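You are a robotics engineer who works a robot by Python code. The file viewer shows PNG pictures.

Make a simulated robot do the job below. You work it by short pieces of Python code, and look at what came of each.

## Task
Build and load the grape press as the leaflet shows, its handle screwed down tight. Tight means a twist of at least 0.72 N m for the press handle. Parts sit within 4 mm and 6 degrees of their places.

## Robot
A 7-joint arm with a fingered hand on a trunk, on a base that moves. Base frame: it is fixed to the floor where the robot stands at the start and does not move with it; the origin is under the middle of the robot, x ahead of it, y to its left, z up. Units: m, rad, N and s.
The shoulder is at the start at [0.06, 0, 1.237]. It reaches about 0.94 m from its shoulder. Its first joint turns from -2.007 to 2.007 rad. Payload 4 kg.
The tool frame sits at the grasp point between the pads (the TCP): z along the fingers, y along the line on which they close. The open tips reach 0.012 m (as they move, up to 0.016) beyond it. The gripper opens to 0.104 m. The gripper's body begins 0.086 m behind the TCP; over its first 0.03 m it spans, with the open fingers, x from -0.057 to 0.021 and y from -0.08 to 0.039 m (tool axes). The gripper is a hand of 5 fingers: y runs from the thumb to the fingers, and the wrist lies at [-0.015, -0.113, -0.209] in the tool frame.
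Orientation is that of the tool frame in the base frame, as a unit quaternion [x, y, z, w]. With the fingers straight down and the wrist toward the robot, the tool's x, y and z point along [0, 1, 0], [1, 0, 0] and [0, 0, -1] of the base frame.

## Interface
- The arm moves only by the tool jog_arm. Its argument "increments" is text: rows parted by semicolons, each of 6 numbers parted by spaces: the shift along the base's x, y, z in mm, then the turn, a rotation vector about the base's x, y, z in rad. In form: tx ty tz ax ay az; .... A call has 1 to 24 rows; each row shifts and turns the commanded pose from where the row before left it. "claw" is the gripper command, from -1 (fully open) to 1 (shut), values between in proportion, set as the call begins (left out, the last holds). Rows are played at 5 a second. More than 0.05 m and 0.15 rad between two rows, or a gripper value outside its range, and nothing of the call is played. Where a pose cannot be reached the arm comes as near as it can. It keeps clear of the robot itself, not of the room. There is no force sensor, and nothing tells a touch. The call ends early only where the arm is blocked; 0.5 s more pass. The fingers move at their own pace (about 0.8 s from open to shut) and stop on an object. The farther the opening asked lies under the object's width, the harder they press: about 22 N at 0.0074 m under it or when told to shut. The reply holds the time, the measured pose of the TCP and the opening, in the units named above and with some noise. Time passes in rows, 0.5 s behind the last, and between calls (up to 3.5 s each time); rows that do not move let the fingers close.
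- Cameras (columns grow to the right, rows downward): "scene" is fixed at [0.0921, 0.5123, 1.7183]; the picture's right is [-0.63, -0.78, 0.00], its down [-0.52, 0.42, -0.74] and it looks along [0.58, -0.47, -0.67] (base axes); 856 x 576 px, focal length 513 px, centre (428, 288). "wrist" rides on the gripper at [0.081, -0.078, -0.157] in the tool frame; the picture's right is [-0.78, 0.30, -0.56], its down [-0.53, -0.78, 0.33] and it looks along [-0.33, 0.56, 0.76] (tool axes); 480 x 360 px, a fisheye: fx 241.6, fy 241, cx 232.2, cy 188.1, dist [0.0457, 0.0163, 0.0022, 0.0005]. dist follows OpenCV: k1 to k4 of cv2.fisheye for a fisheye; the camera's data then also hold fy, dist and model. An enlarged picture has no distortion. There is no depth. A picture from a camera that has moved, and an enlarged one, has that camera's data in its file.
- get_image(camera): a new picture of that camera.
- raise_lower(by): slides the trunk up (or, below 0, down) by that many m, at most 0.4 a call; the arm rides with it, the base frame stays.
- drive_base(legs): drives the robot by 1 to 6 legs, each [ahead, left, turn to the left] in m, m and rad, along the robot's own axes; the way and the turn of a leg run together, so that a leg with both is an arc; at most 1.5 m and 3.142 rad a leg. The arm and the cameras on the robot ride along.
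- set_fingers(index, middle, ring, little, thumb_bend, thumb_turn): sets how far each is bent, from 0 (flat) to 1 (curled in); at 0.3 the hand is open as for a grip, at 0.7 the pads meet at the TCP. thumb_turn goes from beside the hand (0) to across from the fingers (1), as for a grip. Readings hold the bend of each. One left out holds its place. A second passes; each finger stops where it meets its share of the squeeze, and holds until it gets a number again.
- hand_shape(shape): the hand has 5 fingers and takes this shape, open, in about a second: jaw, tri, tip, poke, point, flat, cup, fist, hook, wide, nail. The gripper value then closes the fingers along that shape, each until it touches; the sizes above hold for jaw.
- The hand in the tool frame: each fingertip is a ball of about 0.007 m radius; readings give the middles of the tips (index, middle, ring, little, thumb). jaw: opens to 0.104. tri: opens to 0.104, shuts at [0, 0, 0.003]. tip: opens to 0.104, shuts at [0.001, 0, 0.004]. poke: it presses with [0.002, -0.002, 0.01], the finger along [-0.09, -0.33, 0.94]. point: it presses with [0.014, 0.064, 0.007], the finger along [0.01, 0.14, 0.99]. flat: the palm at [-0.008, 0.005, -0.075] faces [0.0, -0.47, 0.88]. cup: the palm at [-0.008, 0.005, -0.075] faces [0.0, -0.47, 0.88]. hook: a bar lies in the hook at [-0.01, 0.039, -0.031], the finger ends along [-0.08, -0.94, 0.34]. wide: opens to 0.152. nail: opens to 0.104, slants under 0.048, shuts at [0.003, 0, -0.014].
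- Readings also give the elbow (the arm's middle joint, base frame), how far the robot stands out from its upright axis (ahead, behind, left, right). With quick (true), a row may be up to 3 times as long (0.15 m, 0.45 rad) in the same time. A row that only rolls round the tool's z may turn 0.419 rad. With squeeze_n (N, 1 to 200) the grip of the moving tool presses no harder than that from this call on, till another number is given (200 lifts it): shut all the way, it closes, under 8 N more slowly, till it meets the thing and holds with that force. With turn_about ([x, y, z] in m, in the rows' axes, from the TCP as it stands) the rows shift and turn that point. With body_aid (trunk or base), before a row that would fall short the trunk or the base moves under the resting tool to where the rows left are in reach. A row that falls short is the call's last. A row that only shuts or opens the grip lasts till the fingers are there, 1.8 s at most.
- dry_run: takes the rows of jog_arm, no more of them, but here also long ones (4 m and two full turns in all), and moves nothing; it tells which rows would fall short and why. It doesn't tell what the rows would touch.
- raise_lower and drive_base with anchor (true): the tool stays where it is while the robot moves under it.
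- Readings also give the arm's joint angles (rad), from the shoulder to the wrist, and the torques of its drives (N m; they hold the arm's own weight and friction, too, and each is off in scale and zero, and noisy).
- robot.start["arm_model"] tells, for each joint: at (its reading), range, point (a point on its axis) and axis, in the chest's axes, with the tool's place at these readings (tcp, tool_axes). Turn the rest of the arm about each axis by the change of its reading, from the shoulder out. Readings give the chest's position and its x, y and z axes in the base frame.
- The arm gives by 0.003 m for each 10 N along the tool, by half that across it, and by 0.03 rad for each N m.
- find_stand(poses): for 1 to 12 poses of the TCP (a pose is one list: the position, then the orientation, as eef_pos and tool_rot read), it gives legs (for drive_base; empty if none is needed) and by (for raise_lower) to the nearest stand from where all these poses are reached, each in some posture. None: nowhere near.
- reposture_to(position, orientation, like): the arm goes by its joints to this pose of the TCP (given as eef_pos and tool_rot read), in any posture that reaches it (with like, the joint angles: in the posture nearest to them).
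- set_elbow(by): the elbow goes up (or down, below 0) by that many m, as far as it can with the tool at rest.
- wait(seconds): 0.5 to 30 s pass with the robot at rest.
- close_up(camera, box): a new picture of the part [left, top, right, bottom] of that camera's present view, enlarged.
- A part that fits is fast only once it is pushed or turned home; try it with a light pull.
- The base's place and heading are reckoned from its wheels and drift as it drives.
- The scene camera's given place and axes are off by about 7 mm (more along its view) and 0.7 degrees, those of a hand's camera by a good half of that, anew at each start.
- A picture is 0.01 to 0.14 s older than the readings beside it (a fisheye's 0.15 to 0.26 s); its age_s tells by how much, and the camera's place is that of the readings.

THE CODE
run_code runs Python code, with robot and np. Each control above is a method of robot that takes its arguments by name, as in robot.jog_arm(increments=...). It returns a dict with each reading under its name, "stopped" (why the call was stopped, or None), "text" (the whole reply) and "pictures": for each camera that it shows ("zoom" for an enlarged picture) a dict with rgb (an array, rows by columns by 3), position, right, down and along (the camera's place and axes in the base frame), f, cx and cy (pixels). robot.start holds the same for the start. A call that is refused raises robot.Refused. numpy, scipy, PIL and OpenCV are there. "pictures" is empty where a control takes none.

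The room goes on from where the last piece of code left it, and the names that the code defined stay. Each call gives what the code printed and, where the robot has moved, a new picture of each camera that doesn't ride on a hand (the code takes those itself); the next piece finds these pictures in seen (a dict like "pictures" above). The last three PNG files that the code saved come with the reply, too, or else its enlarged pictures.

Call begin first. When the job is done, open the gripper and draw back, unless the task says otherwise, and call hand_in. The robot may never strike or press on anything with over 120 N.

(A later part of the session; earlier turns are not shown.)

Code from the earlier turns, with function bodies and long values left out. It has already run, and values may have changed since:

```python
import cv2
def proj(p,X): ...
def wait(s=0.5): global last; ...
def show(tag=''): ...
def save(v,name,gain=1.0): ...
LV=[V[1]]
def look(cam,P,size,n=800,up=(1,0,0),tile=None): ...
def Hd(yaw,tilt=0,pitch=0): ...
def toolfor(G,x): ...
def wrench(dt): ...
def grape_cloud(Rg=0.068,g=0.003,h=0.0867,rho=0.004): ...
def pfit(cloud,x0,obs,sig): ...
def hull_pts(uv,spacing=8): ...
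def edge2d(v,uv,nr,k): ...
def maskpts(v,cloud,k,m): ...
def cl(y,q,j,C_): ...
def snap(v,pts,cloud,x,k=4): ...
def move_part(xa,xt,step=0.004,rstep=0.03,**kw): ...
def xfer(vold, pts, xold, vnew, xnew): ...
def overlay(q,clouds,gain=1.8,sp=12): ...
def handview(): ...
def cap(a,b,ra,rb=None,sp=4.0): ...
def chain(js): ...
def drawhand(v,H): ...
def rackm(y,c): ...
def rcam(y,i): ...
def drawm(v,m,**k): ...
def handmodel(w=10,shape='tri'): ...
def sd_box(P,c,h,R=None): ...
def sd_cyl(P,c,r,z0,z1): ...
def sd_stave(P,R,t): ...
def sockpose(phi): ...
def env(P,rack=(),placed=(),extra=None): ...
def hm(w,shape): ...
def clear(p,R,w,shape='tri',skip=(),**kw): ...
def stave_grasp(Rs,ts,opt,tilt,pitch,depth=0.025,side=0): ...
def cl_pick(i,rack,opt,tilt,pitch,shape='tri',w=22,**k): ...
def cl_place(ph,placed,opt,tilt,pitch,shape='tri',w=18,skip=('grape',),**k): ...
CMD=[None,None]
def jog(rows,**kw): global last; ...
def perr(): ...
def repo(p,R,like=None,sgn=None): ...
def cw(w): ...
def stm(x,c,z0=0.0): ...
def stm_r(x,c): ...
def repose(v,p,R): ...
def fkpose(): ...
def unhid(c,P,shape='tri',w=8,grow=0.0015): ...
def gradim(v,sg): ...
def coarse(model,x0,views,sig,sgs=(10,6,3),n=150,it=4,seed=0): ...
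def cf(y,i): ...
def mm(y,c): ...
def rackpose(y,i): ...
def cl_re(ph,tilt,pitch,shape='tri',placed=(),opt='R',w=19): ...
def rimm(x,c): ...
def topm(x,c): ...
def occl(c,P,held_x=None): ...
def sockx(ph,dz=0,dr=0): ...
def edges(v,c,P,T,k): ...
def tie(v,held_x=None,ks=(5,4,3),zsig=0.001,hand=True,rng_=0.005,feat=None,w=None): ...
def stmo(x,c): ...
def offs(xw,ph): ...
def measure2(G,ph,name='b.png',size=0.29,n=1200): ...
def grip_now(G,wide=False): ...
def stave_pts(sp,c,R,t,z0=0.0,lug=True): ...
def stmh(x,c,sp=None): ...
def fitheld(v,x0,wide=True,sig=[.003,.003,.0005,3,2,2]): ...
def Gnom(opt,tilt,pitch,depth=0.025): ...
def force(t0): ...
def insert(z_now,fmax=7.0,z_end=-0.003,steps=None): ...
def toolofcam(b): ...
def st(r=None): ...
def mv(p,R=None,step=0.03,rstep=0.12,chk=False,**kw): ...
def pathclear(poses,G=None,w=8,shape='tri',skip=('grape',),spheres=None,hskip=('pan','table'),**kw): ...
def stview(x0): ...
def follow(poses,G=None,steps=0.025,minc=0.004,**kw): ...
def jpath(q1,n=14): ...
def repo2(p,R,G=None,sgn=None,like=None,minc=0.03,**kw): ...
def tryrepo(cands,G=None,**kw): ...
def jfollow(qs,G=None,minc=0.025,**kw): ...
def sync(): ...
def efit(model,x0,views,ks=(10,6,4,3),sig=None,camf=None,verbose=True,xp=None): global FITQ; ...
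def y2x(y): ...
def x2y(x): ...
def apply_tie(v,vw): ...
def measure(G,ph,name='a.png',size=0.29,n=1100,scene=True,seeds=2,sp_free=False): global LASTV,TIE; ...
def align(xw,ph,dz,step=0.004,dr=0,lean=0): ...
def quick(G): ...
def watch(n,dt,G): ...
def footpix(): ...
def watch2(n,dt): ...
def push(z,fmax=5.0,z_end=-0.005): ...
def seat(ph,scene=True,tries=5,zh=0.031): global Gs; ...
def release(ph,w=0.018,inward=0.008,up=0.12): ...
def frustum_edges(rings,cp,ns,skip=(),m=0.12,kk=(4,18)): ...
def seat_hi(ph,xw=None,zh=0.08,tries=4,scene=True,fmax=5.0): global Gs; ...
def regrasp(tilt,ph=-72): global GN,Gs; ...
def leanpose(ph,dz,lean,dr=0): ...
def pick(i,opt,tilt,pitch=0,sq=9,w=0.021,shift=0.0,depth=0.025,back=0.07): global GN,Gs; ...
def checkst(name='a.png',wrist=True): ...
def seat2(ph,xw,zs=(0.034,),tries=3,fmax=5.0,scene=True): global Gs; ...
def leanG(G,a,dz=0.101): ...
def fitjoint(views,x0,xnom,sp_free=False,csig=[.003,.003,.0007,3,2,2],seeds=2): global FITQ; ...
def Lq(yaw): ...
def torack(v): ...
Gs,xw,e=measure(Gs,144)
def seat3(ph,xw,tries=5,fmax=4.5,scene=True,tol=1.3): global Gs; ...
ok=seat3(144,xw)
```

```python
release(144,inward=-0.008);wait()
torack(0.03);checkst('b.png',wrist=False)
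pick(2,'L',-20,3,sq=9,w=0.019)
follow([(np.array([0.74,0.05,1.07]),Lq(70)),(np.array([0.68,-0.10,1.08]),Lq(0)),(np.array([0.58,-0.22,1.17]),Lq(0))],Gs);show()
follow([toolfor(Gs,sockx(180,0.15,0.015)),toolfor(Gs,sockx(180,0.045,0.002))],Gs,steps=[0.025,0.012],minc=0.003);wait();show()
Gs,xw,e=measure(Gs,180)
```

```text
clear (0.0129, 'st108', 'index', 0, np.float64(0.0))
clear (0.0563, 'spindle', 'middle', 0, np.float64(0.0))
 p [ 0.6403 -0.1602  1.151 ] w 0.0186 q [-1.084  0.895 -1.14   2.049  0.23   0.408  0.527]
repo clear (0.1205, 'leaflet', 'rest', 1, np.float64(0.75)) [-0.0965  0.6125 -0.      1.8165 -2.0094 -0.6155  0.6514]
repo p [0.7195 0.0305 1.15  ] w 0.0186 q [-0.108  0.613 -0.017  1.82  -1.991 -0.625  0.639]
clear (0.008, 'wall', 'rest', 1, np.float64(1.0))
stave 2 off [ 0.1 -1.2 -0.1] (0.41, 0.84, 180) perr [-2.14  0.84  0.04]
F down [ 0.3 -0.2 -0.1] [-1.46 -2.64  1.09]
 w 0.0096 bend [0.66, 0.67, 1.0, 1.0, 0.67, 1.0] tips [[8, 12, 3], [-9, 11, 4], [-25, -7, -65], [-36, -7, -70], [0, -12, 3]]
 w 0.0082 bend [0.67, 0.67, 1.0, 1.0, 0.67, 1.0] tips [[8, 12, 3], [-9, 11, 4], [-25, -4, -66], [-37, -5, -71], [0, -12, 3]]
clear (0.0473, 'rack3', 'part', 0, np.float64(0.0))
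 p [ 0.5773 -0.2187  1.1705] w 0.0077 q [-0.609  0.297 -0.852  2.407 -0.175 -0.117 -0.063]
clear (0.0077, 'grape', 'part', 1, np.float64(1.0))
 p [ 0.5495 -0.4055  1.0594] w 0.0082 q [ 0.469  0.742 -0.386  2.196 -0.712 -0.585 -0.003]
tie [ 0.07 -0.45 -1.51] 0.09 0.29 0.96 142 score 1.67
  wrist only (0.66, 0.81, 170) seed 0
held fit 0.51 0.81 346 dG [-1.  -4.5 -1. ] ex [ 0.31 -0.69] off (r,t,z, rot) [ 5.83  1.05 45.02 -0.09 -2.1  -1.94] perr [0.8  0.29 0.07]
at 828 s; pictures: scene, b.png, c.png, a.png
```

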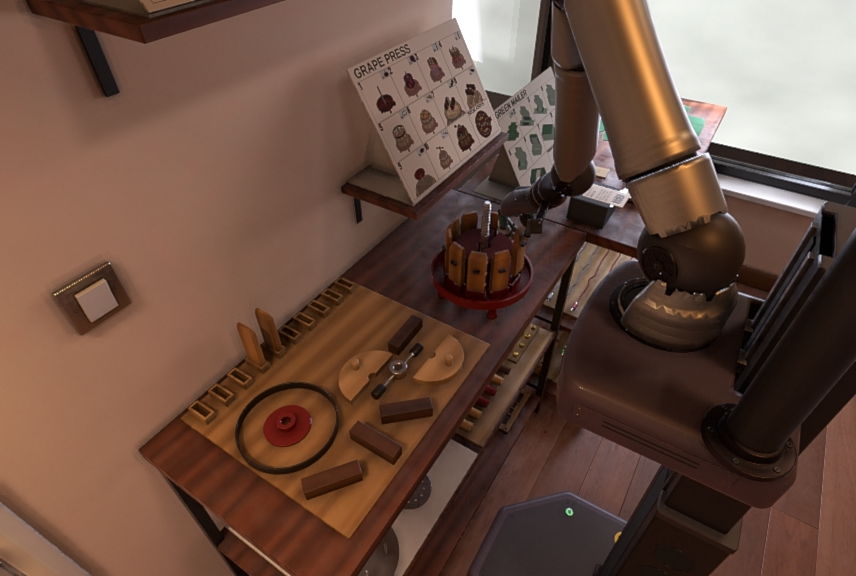

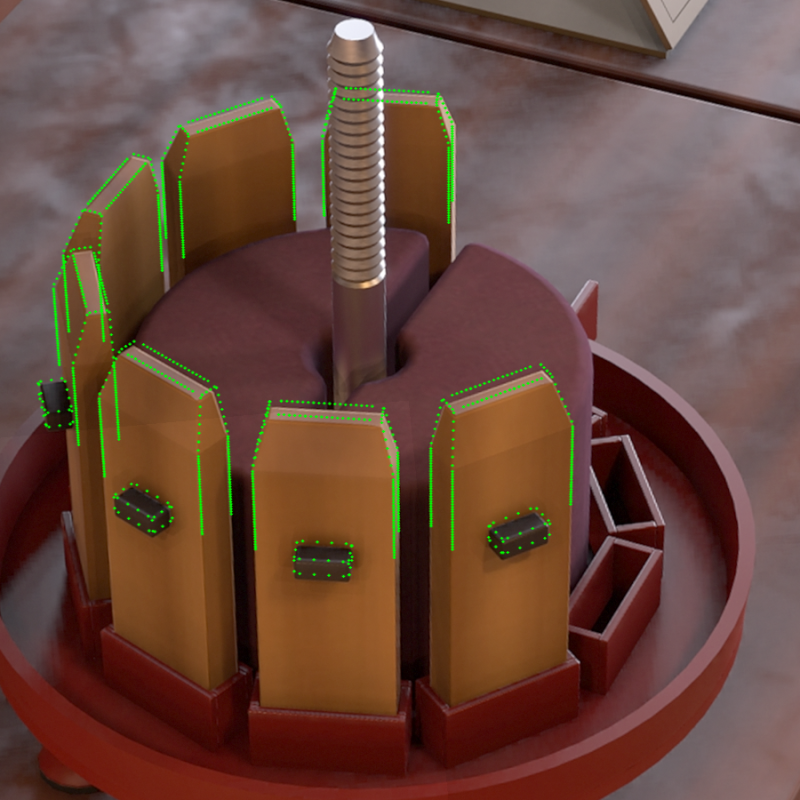

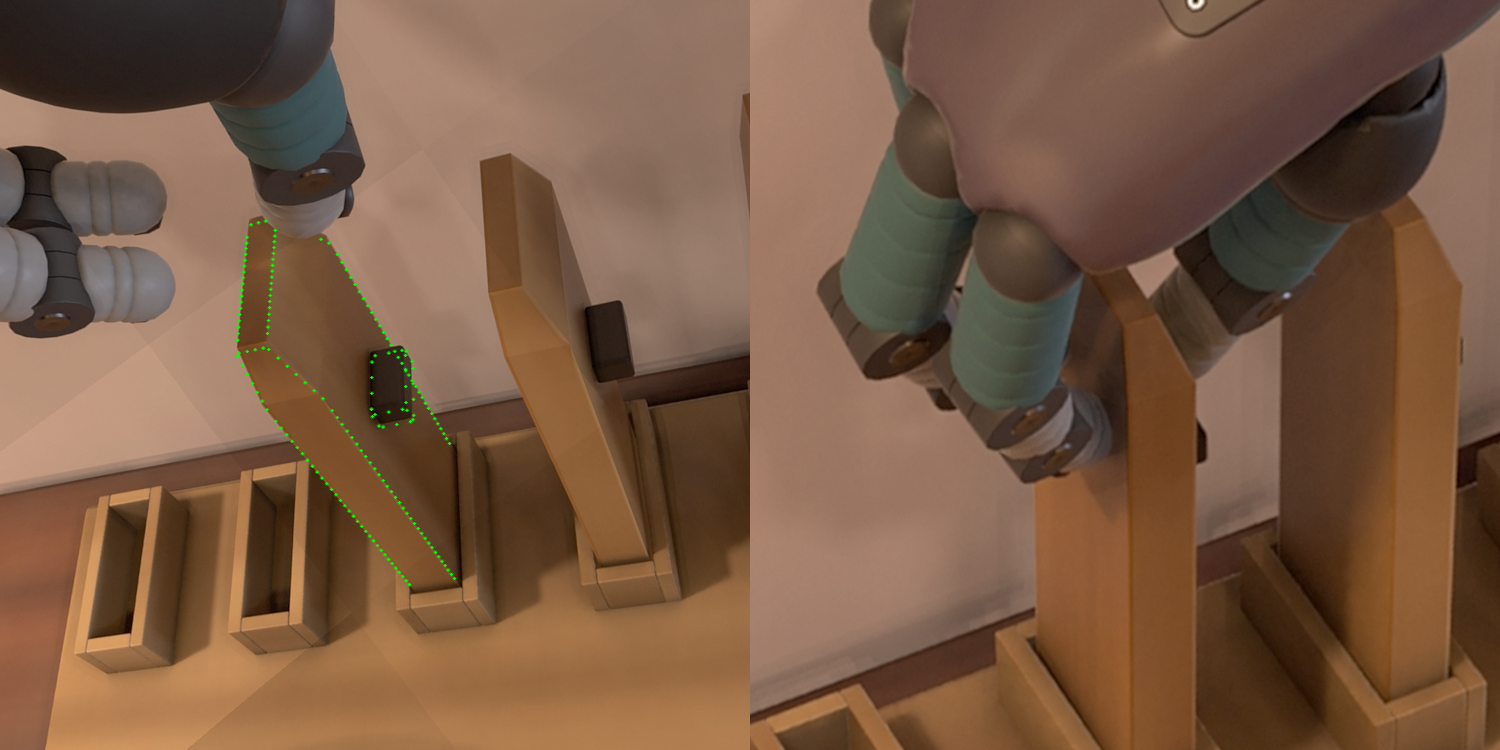

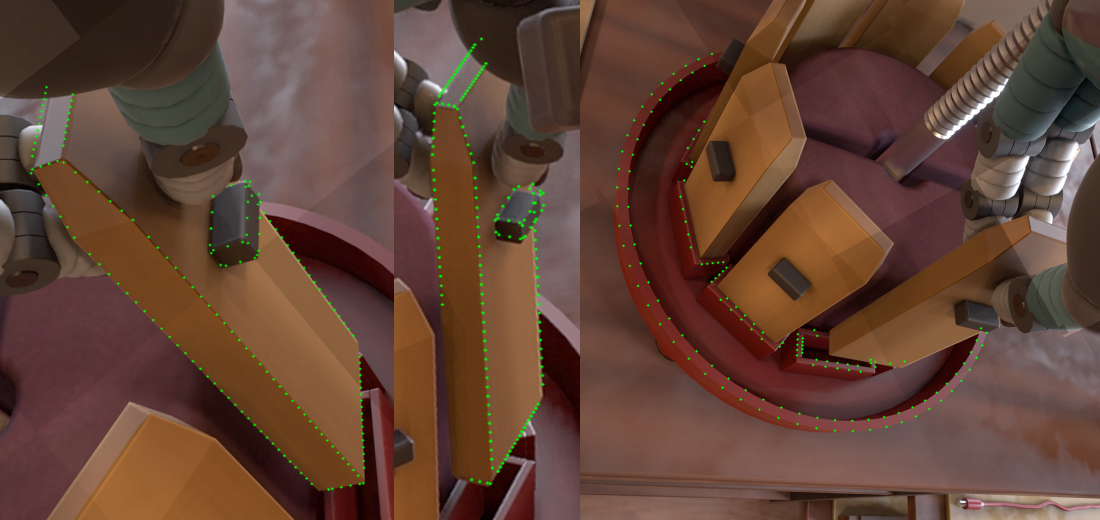

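```python
ok=seat3(180,xw);print(ok);show()
if ok:
    release(180,inward=-0.008);wait()
    follow([(CMD[0]+[0.02,0.03,0.04],CMD[1])],None,w=18)
    torack(0.02);checkst('b.png',wrist=False)
    pick(3,'L',-20,3,sq=9,w=0.019)
    follow([(np.array([0.72,0.0,1.08]),Lq(60)),(np.array([0.60,-0.22,1.18]),Lq(36))],Gs);show()
    follow([(np.array([0.555,-0.40,1.18]),Lq(36)),toolfor(Gs,sockx(-144,0.15,0.012)),toolfor(Gs,sockx(-144,0.045,0.0))],Gs,steps=[0.025,0.025,0.012],minc=0.003);wait();show()
    Gs,xw,e=measure(Gs,-144)
```

```text
tie [ 0.73  0.32 -1.03] 0.06 0.35 0.92 144 score 1.80
  wrist only (0.9, 0.68, 169) seed 0
held fit 0.59 0.77 335 dG [-0.  -0.2  0. ] ex [ 0.38 -0.6 ] off (r,t,z, rot) [ 0.62 -0.2  28.72 -0.12 -0.34 -0.3 ] perr [ 0.09 -0.38 -0.67]
push [(21, -3.9), (18, -2.7), (15, -2.4), (12, -3.6), (9, -2.9), (6, -2.2), (3, -0.9), (1, -2.3), (-1, -2.6), (-3, 3.2), (-5, 5.1)] [ 0.4 -0.   5.1]
True
 p [ 0.5503 -0.4044  1.0129] w 0.0085 q [ 0.487  0.923 -0.379  2.161 -0.611 -0.77  -0.101]
clear (0.0128, 'st144', 'index', 0, np.float64(0.0))
clear (0.0585, 'spindle', 'middle', 0, np.float64(0.0))
clear (0.0749, 'spindle', 'middle', 0, np.float64(0.03))
 p [ 0.6394 -0.1595  1.1503] w 0.0187 q [-0.737  0.51  -0.778  2.272  0.124 -0.141 -0.11 ]
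repo clear (0.1335, 'leaflet', 'rest', 0, np.float64(0.33)) [-0.0792  0.6118 -0.      1.8177 -2.0162 -0.6252  0.6429]
repo p [0.7194 0.0205 1.1503] w 0.0187 q [-0.093  0.613 -0.021  1.82  -2.005 -0.637  0.634]
clear (0.008, 'wall', 'rest', 1, np.float64(1.0))
stave 3 off [-0.2 -3.6 -0. ] (0.37, 0.86, 175) perr [-0.51 -0.88  1.46]
F down [ 0.5  0.3 -0.3] [-0.4  -0.97 -0.3 ]
 w 0.0087 bend [0.67, 0.67, 1.0, 1.0, 0.67, 1.0] tips [[8, 12, 5], [-8, 11, 4], [-25, -6, -64], [-36, -7, -69], [0, -11, 4]]
 w 0.0087 bend [0.67, 0.67, 1.0, 1.0, 0.67, 1.0] tips [[8, 11, 3], [-8, 11, 4], [-25, -4, -66], [-37, -6, -70], [0, -11, 4]]
clear (0.0476, 'rack4', 'part', 0, np.float64(0.0))
 p [ 0.6017 -0.2195  1.1813] w 0.0088 q [ 0.412  0.23  -0.028  2.316 -1.578 -0.363  0.525]
clear (0.0057, 'grape', 'part', 2, np.float64(1.0))
 p [ 0.5656 -0.4546  1.0602] w 0.0081 q [ 0.881  0.81  -0.175  1.876 -1.693 -0.735  0.168]
tie [ 1.14 -0.17 -1.47] 0.05 0.31 0.97 143 score 1.71
  wrist only (0.36, 0.84, 158) seed -2.5
held fit 0.82 0.73 290 dG [ 1.  -1.9 -0.7] ex [0.67 0.24] off (r,t,z, rot) [ 0.88 -0.5  44.84 -1.35 -0.43 -0.28] perr [ 0.21 -0.02  0.86]
at 875 s; pictures: scene, b.png, c.png, a.png
```

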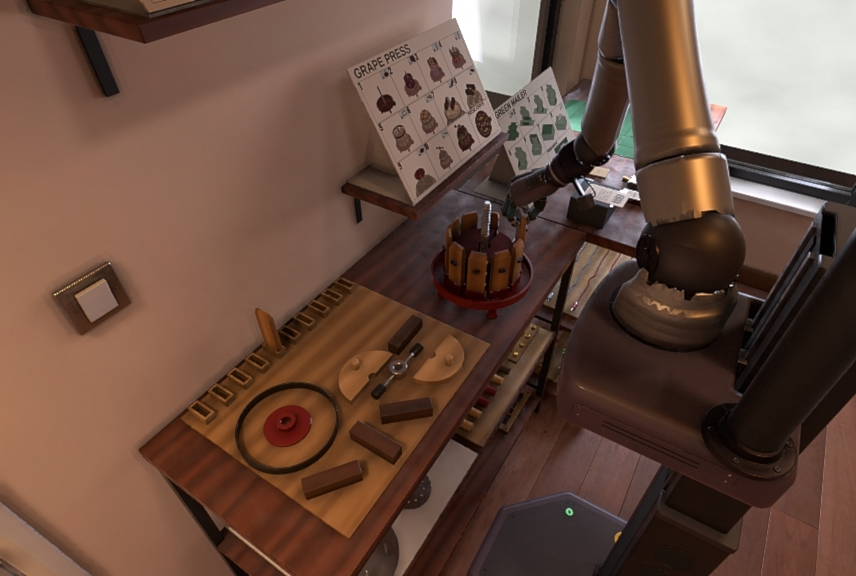

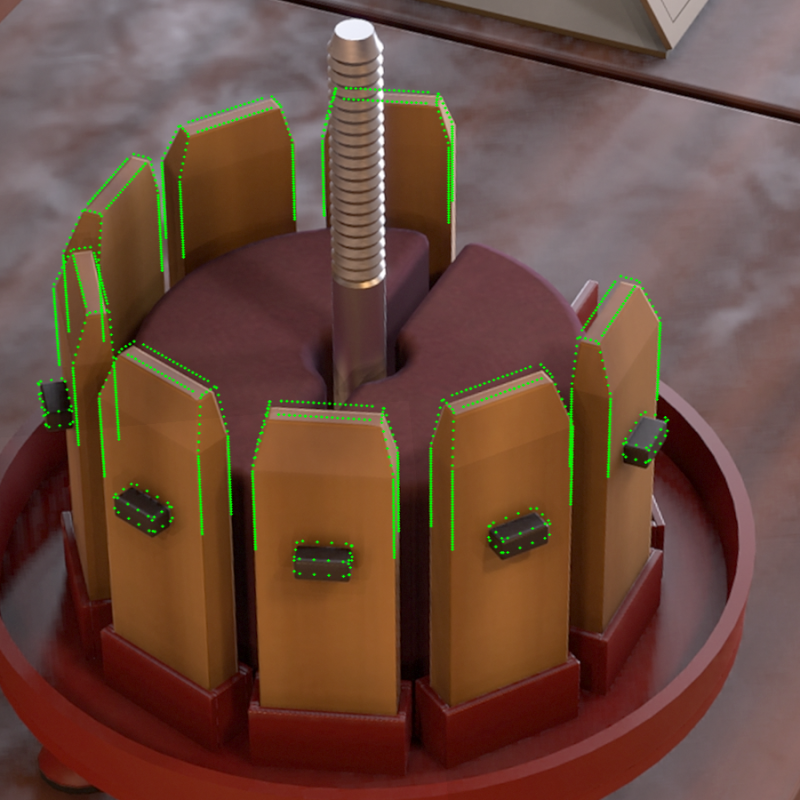

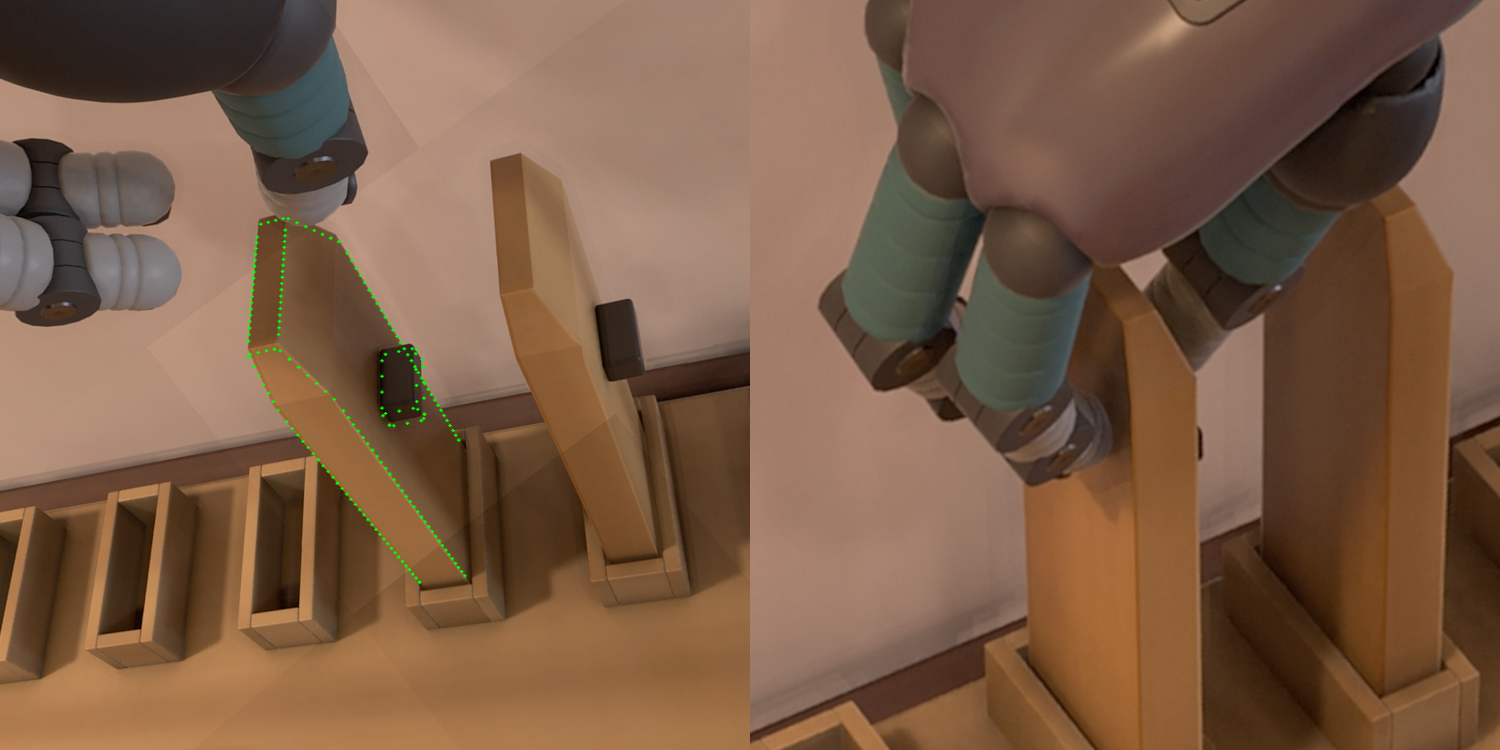

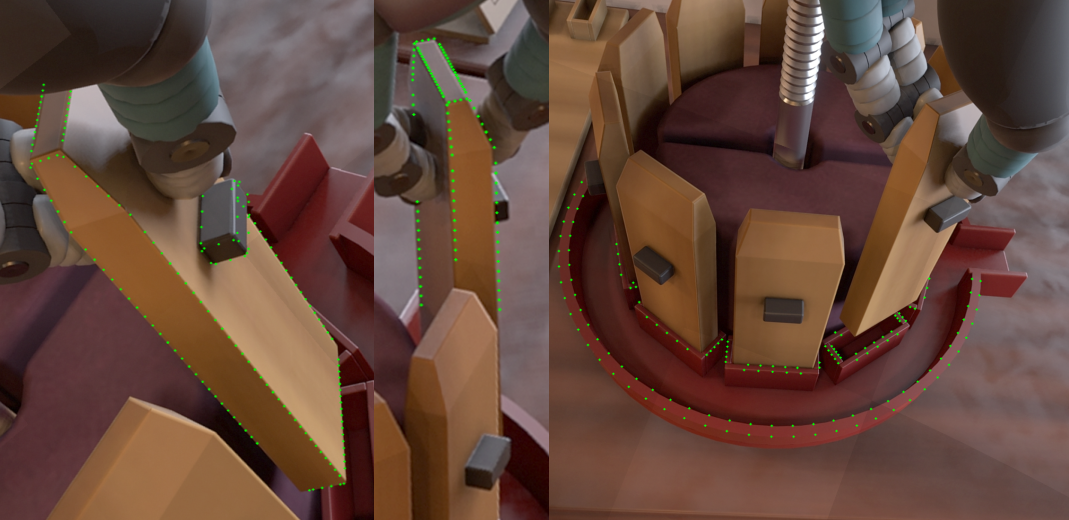

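```python
ok=seat3(-144,xw,scene=False);print(ok);show()
if ok:
    release(-144,inward=-0.008);wait()
    follow([(CMD[0]+[0.0,0.06,0.05],CMD[1])],None,w=18)
    torack(0.0);checkst('b.png',wrist=False)
    pick(4,'L',-20,1,sq=9,w=0.021)
    follow([(np.array([0.72,-0.02,1.09]),Lq(72)),(np.array([0.58,-0.22,1.19]),Lq(72))],Gs);show()
    follow([(np.array([0.56,-0.45,1.19]),Lq(72)),toolfor(Gs,sockx(-108,0.15,0.012)),toolfor(Gs,sockx(-108,0.12,0.008))],Gs,steps=[0.025,0.025,0.012],minc=0.003);wait();show()
    Gs,xw,e=measure(Gs,-108,scene=False)
```

```text
tie [-1.44 -1.65 -1.03] -0.03 0.26 0.93 147 score 1.66
  wrist only (0.61, 0.85, 170) seed 0
held fit 0.61 0.85 170 dG [ 0.7 -1.4 -0.6] ex [0. 0.] off (r,t,z, rot) [ 1.35 -0.93 28.6   0.07 -0.53  0.94] perr [ 2.78  1.32 -0.28]
tie [ 0.56  0.45 -1.7 ] 0.08 0.27 0.94 139 score 1.75
  wrist only (0.56, 0.87, 166) seed 0
held fit 0.56 0.87 166 dG [-0.4  1.1  0.2] ex [0. 0.] off (r,t,z, rot) [-0.69  0.69 29.77  0.42  0.5  -0.66] perr [ 0.68 -0.76  1.21]
push [(21, 1.6), (18, 1.7), (15, 0.9), (12, -1.0), (9, 0.8), (6, -0.3), (3, 0.6), (1, -0.3), (-1, 2.4), (-3, 6.8)] [-1.8  0.6  6.8]
True
 p [ 0.5653 -0.4519  1.0135] w 0.0084 q [ 0.915  0.934 -0.136  1.855 -1.55  -0.717 -0.017]
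clear (0.015, 'st180', 'index', 0, np.float64(0.0))
clear (0.0577, 'spindle', 'middle', 0, np.float64(0.1))
clear (0.0773, 'spindle', 'middle', 0, np.float64(0.09))
 p [ 0.6417 -0.1607  1.1504] w 0.0175 q [ 0.157  0.365 -0.03   2.276 -0.89  -0.267  0.038]
repo clear (0.1424, 'leaflet', 'rest', 0, np.float64(0.0)) [-0.0265  0.6071  0.      1.8251 -2.033  -0.6547  0.6139]
repo p [ 0.7183 -0.0007  1.1489] w 0.0175 q [-0.056  0.606 -0.031  1.827 -2.016 -0.661  0.609]
clear (0.0082, 'wall', 'rest', 1, np.float64(1.0))
stave 4 off [ 0.6 -1.6 -0.3] (0.75, 0.83, 178) perr [-0.01  0.07  0.24]
F down [-0.1 -0.3  0.7] [ 0.09 -0.66 -1.  ]
 w 0.0085 bend [0.66, 0.67, 1.0, 1.0, 0.67, 1.0] tips [[9, 11, 4], [-10, 12, 3], [-25, -6, -65], [-37, -6, -70], [0, -11, 3]]
 w 0.0087 bend [0.67, 0.67, 1.0, 1.0, 0.67, 1.0] tips [[7, 11, 4], [-9, 11, 3], [-25, -4, -65], [-37, -5, -71], [0, -11, 3]]
clear (0.0779, 'wall', 'rest', 0, np.float64(0.0))
 p [ 0.578  -0.2214  1.192 ] w 0.0087 q [ 0.45   0.286 -0.188  2.185 -2.107 -0.873  0.38 ]
clear (0.0177, 'st-144', 'part', 2, np.float64(1.0))
 p [ 0.6039 -0.4927  1.135 ] w 0.0088 q [ 0.852  0.888 -0.281  1.395 -2.204 -1.304  0.269]
tie [ 0.62 -0.34 -0.82] -0.02 0.28 0.96 161 score 1.77
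  wrist only (0.54, 0.84, 166) seed 0
held fit 0.54 0.84 166 dG [-4.2 -1.   1.7] ex [0. 0.] off (r,t,z, rot) [  9.08   5.56 119.68   0.96  -0.75   0.15] perr [0.52 0.25 0.64]
at 921 s; pictures: scene, b.png, c.png, a.png
```

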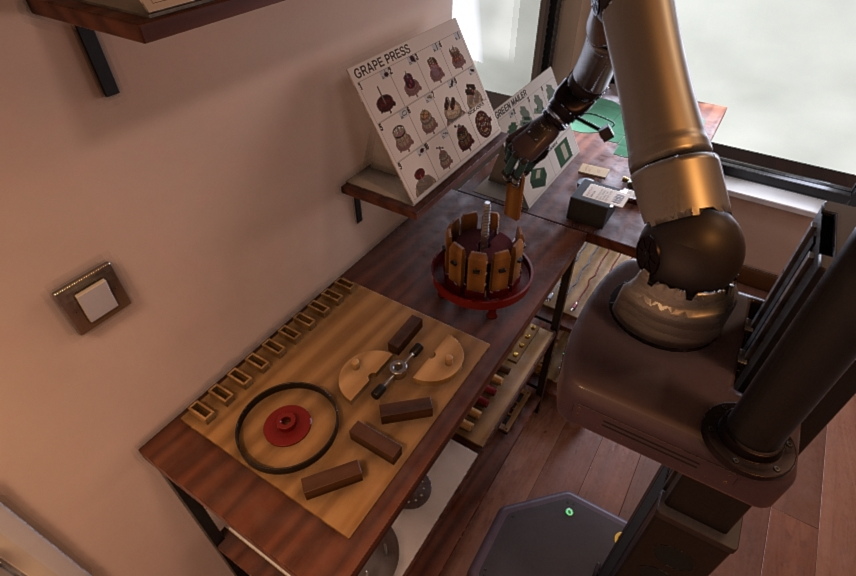

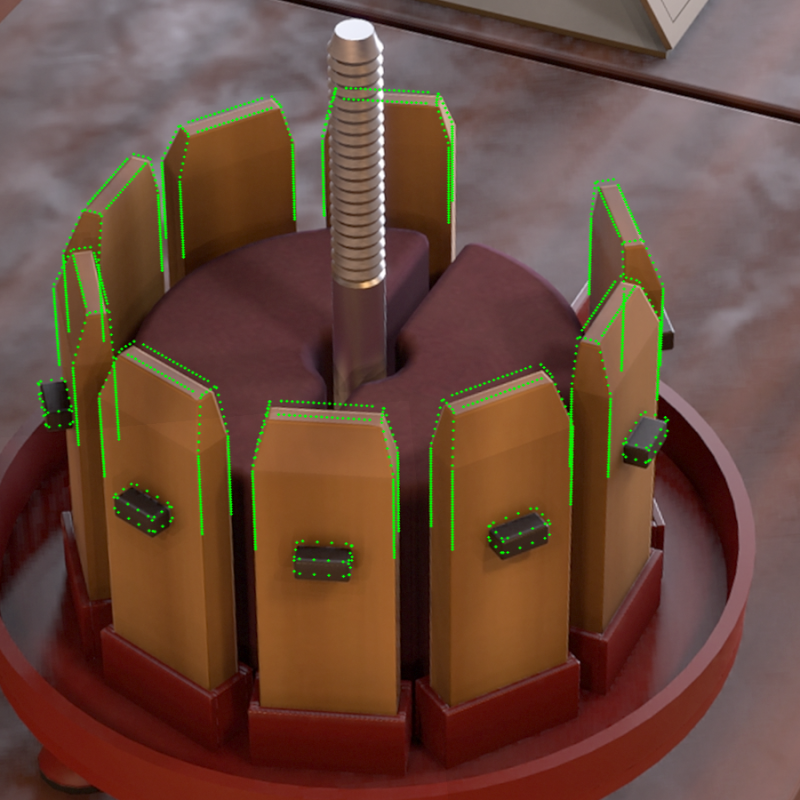

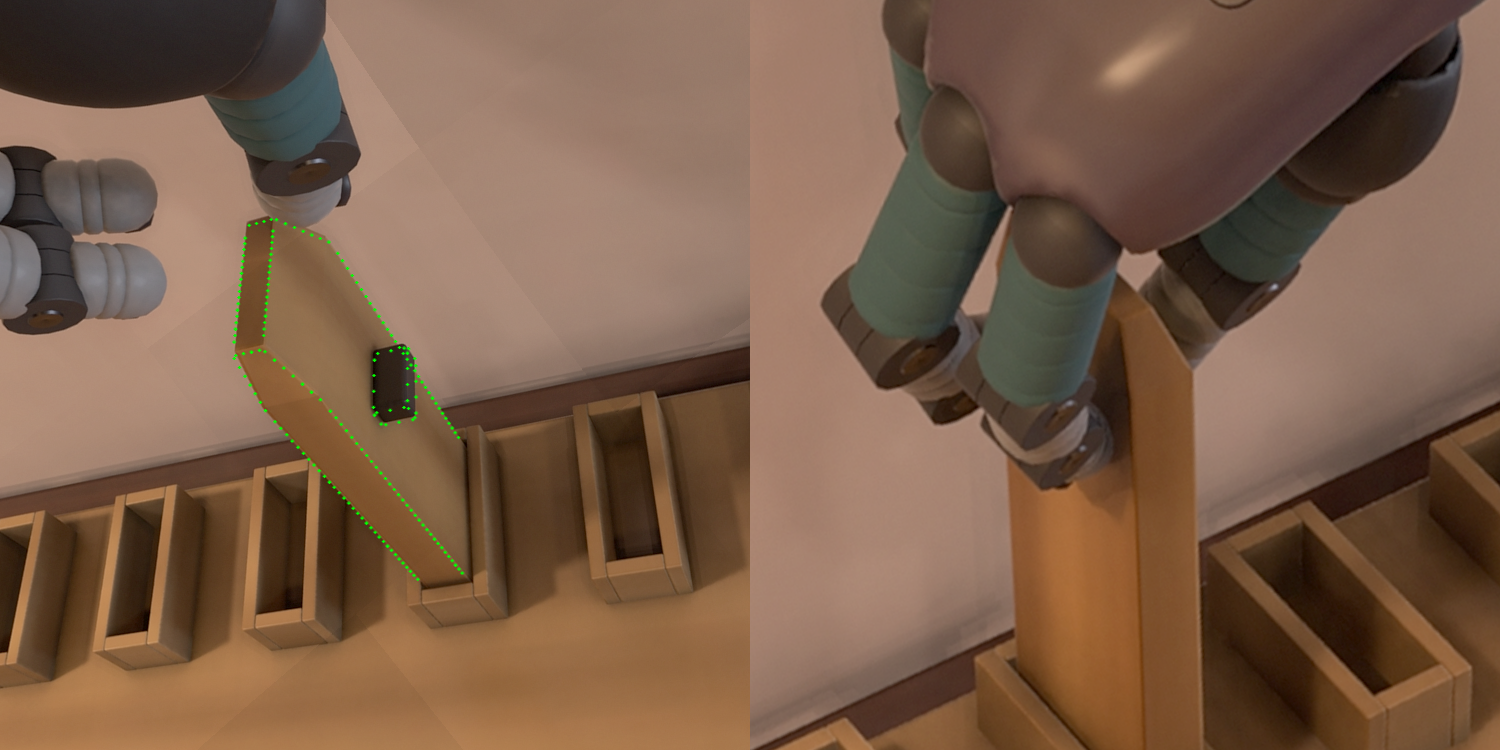

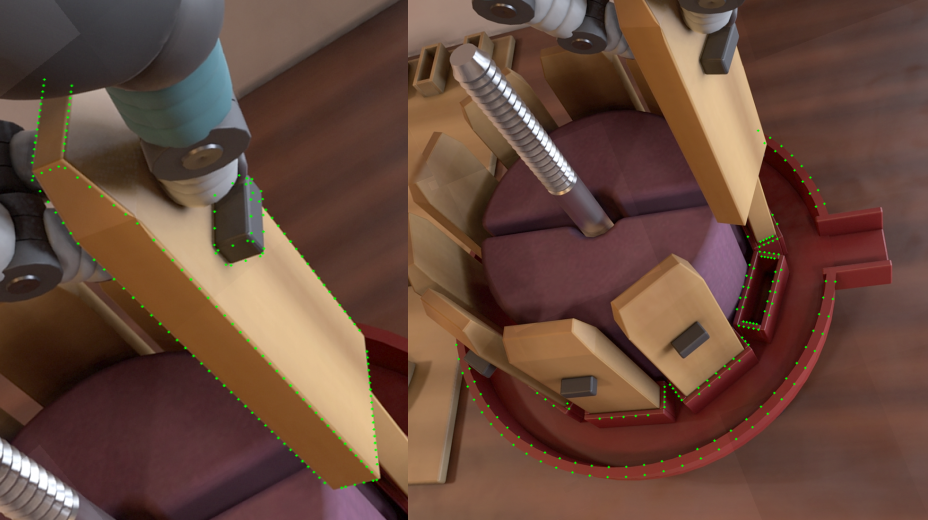

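```python
align(xw,-108,0.11,dr=0.003);wait();Gs,xw,e=measure(Gs,-108,scene=False,seeds=1)
align(xw,-108,0.05,dr=0.001,step=0.01);wait();Gs,xw,e=measure(Gs,-108,scene=False,seeds=1)
ok=seat3(-108,xw,scene=False);print(ok);show()
if ok:
    release(-108,inward=-0.008);wait()
    follow([(CMD[0]+[-0.01,0.0,0.08],CMD[1])],None,w=18);wait();checkst('b.png')
```

```text
tie [ 0.89 -0.17 -0.9 ] 0.02 0.25 0.93 161 score 1.78
  wrist only (0.76, 0.73, 168) seed 0
held fit 0.76 0.73 168 dG [-0.2 -0.   0. ] ex [0. 0.] off (r,t,z, rot) [  2.91   0.06 109.72  -0.04   0.18   0.15] perr [ 0.23 -0.13  0.4 ]
tie [ 1.34 -1.03 -1.31] -0.01 0.31 0.97 145 score 1.74
  wrist only (0.59, 0.82, 170) seed 0
held fit 0.59 0.82 170 dG [ 0.1 -0.1 -0.2] ex [0. 0.] off (r,t,z, rot) [ 0.08 -0.23 49.84 -0.03  0.04  0.42] perr [0.07 1.55 0.47]
tie [ 0.36 -0.75 -2.47] -0.03 0.3 0.92 136 score 1.72
  wrist only (0.59, 0.8, 168) seed 0
held fit 0.59 0.8 168 dG [ 0.1 -0.1 -0. ] ex [0. 0.] off (r,t,z, rot) [ 0.71 -0.59 28.78 -0.09  0.14 -0.17] perr [0.41 0.5  1.38]
push [(21, -0.4), (18, -0.6), (15, -0.5), (12, -0.5), (9, -0.3), (6, 0.1), (3, 0.3), (1, -1.3), (-1, -0.0), (-3, 0.7), (-5, 2.8)] [1.  0.  2.8]
True
 p [ 0.603  -0.4839  1.0135] w 0.0074 q [ 0.874  1.127 -0.229  1.36  -2.124 -1.161  0.138]
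clear (0.0124, 'st-144', 'index', 0, np.float64(0.0))
clear (0.0589, 'spindle', 'middle', 0, np.float64(0.0))
tie [ 2.45 -0.52 -0.56] -0.04 0.31 0.93 131 score 1.75
at 942 s; pictures: scene, a.png, b.png
```

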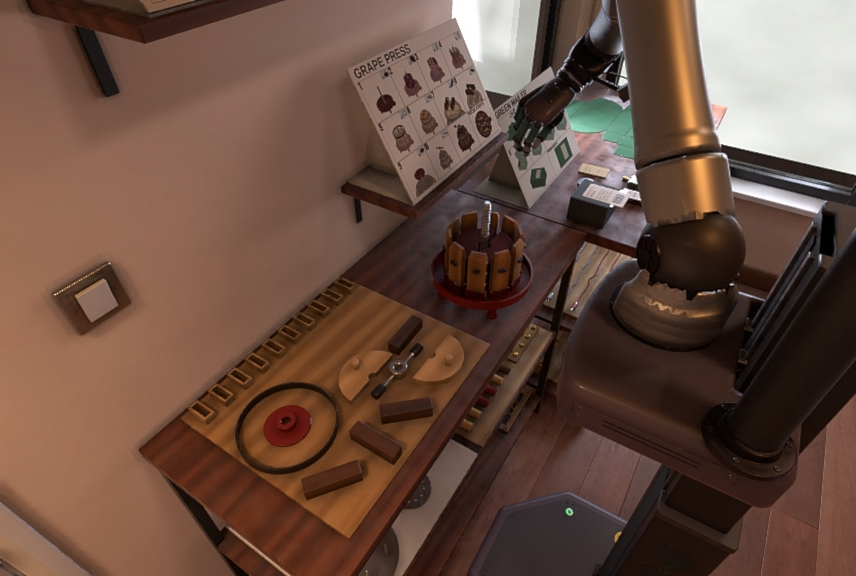

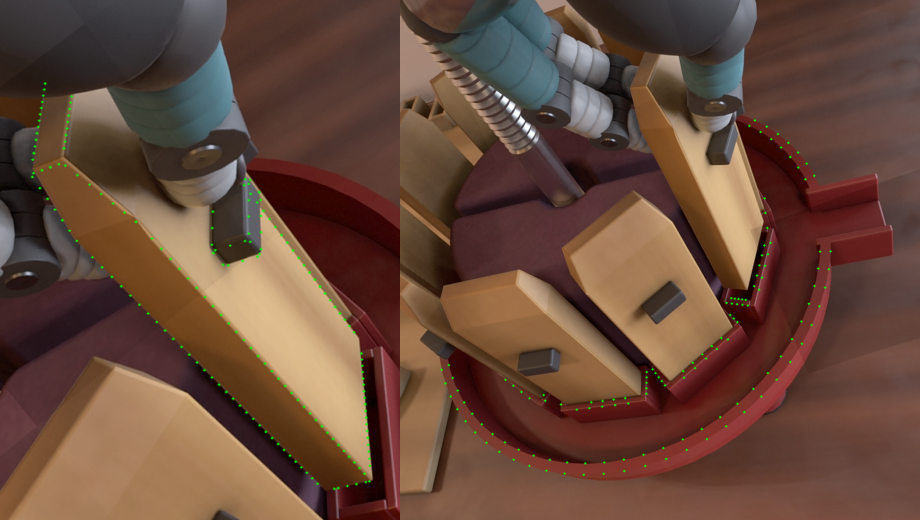

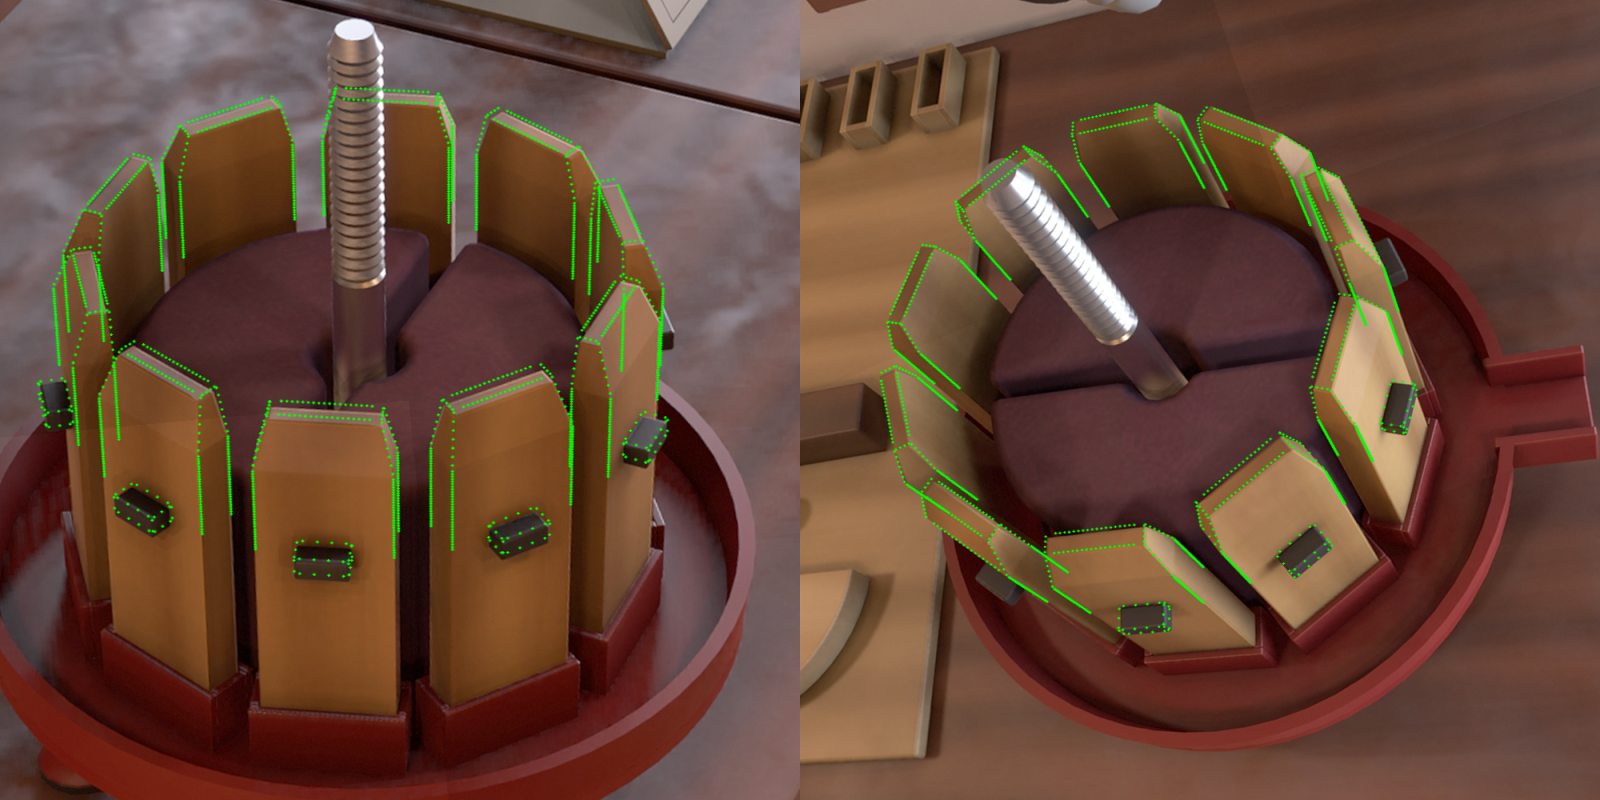

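```python
print(len(LV),[v['rgb'].shape for v in LV])
save(LV[0],'a.png')
v=look('scene',[0.758,0.1385,0.875],0.26,1000,up=(0,0,1));save(v,'b.png',1.3);SH=v
```

```text
6 [(1200, 1200, 3), (1100, 1100, 3), (1100, 1100, 3), (1100, 1100, 3), (1100, 1100, 3), (1100, 1100, 3)]
at 942 s; pictures: a.png, b.png
```

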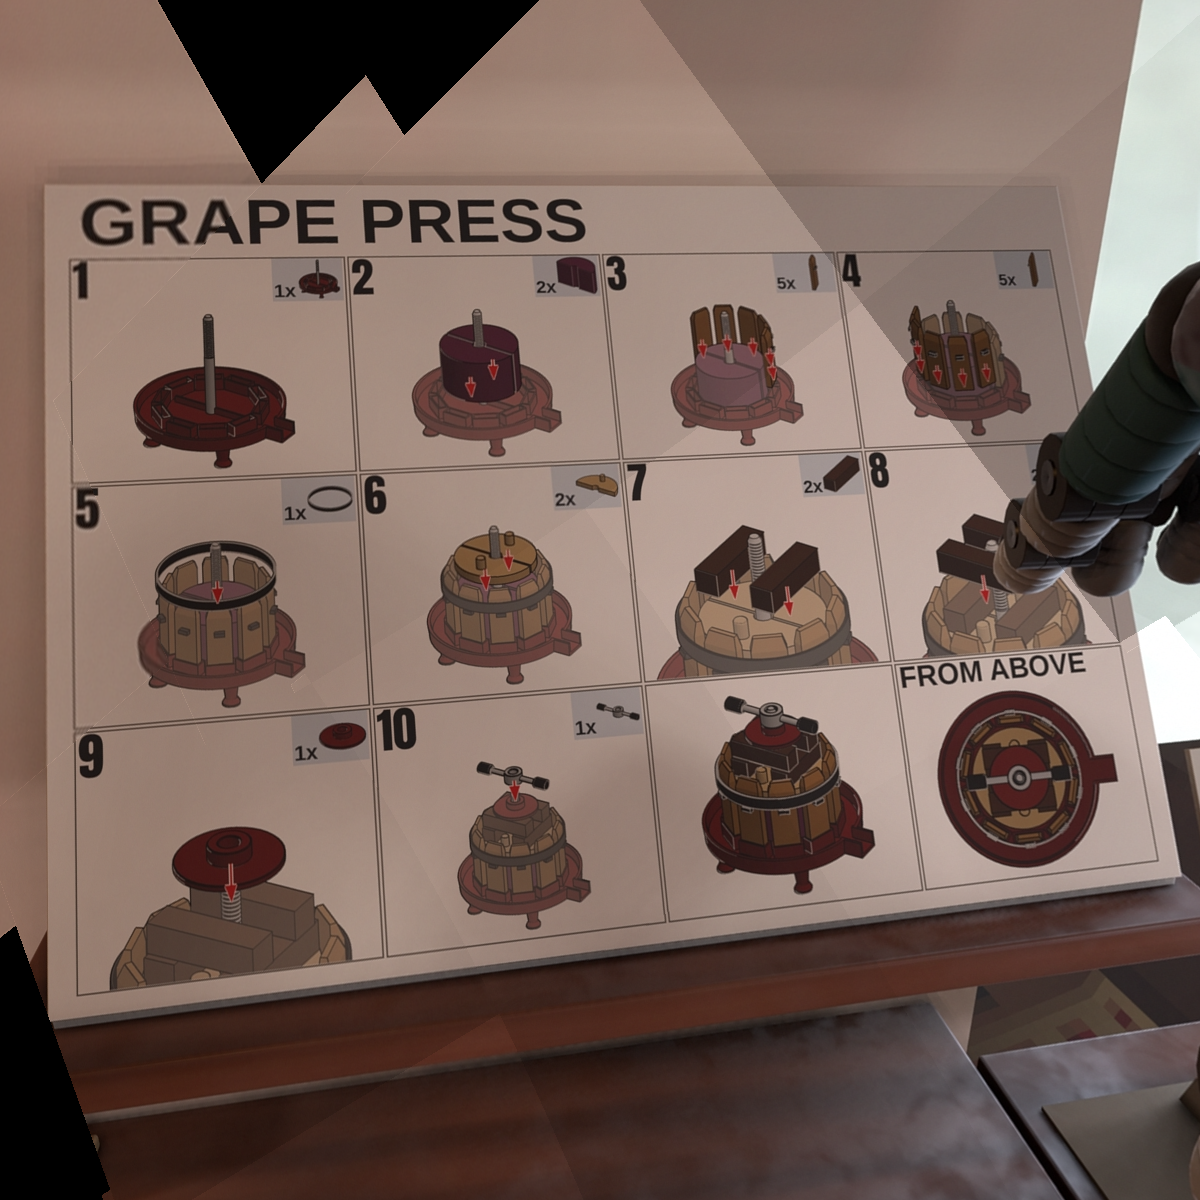

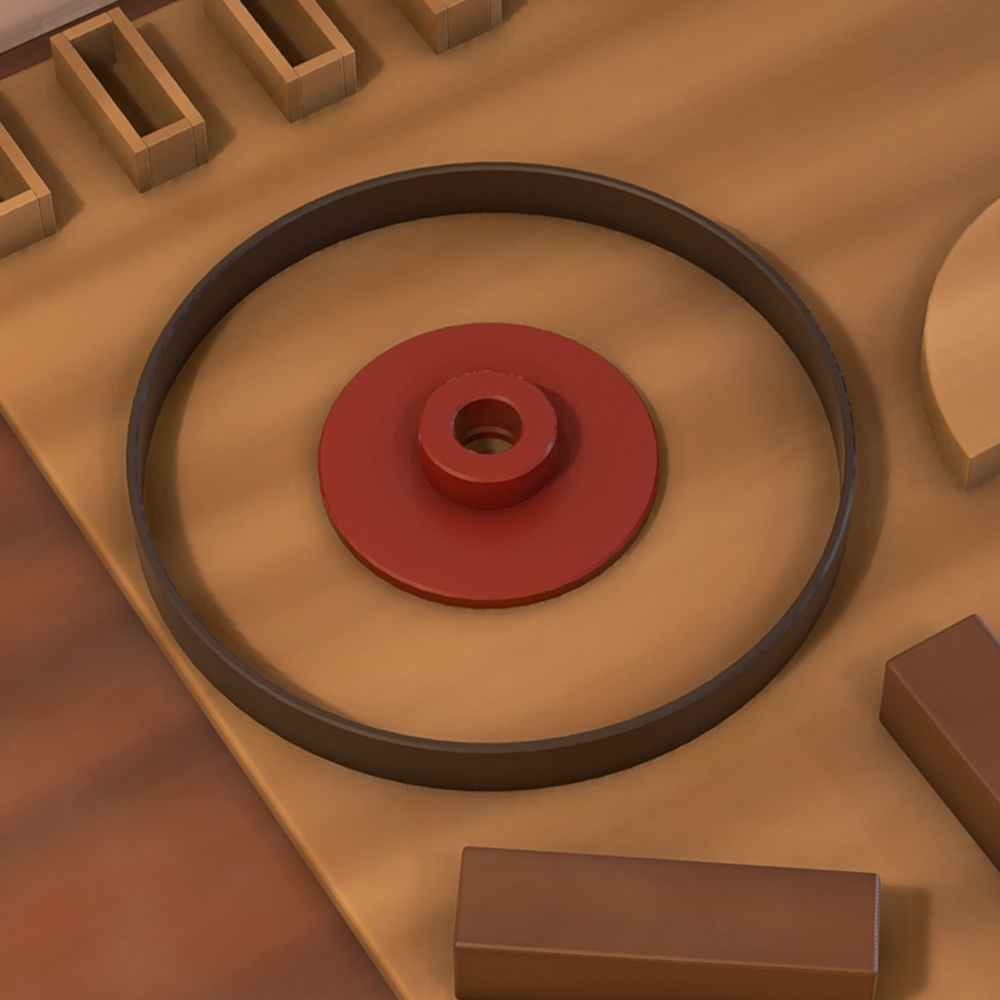

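```python
save(np.vstack([np.hstack([cv2.resize(v['rgb'],(500,500),interpolation=cv2.INTER_AREA) for v in LV[k:k+3]]) for k in(0,3)]),'a.png')
```

```text
at 942 s; pictures: a.png
```

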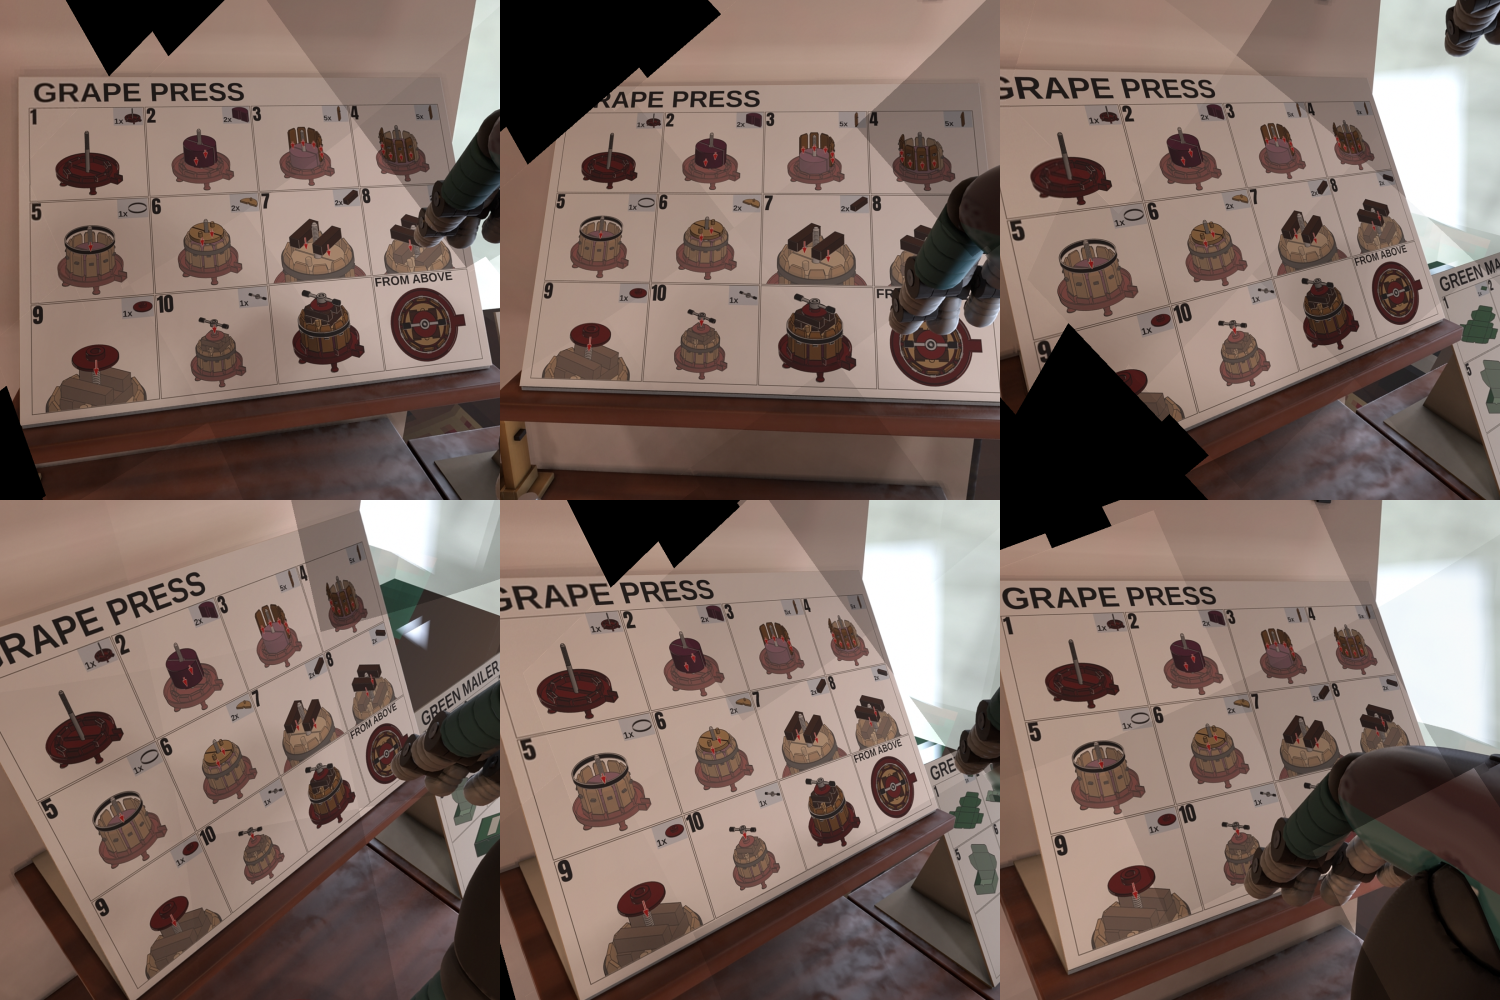

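```python
follow([(np.array([0.62,-0.56,1.25]),Hd(35,-10,0)),(np.array([0.67,-0.66,1.24]),Hd(10,0,0))],None,w=18);wait();show()
LP0=np.array([0.8457,-0.5311,1.2394]);LN=np.array([-0.8669,0.0076,0.4984]);LX=np.cross([0,0,1.],LN);LX/=np.linalg.norm(LX);LY=np.cross(LN,LX);print(LX,LY)
def rect(v,c,size,n=1000):
    a,b=np.meshgrid(np.linspace(-size/2,size/2,n),np.linspace(size/2,-size/2,n))
    P=LP0+(c[0]+a)[...,None]*LX+(c[1]+b)[...,None]*LY;uv=proj(v,P.reshape(-1,3)).reshape(n,n,2).astype('f4')
    return cv2.remap(v['rgb'],uv[...,0],uv[...,1],cv2.INTER_CUBIC)
vA=look('wrist',LP0+0.155*LX-0.105*LY,0.14,1100,up=tuple(LY));FA=rect(vA,(0.155,-0.105),0.12);save(FA,'a.png',1.5)
vB=look('wrist',LP0+0.10*LX-0.06*LY,0.26,1400,up=tuple(LY));save(rect(vB,(0.10,-0.06),0.22,1200),'b.png',1.4)
```

```text
clear (0.1151, 'spindle', 'index', 0, np.float64(0.0))
 p [ 0.6707 -0.6603  1.2401] w 0.0176 q [ 0.922  1.143 -0.504  0.579 -2.039 -1.368  1.693]
[-0.0088 -1.      0.    ] [ 0.4984 -0.0044  0.8669]
at 946 s; pictures: scene, a.png, b.png
```

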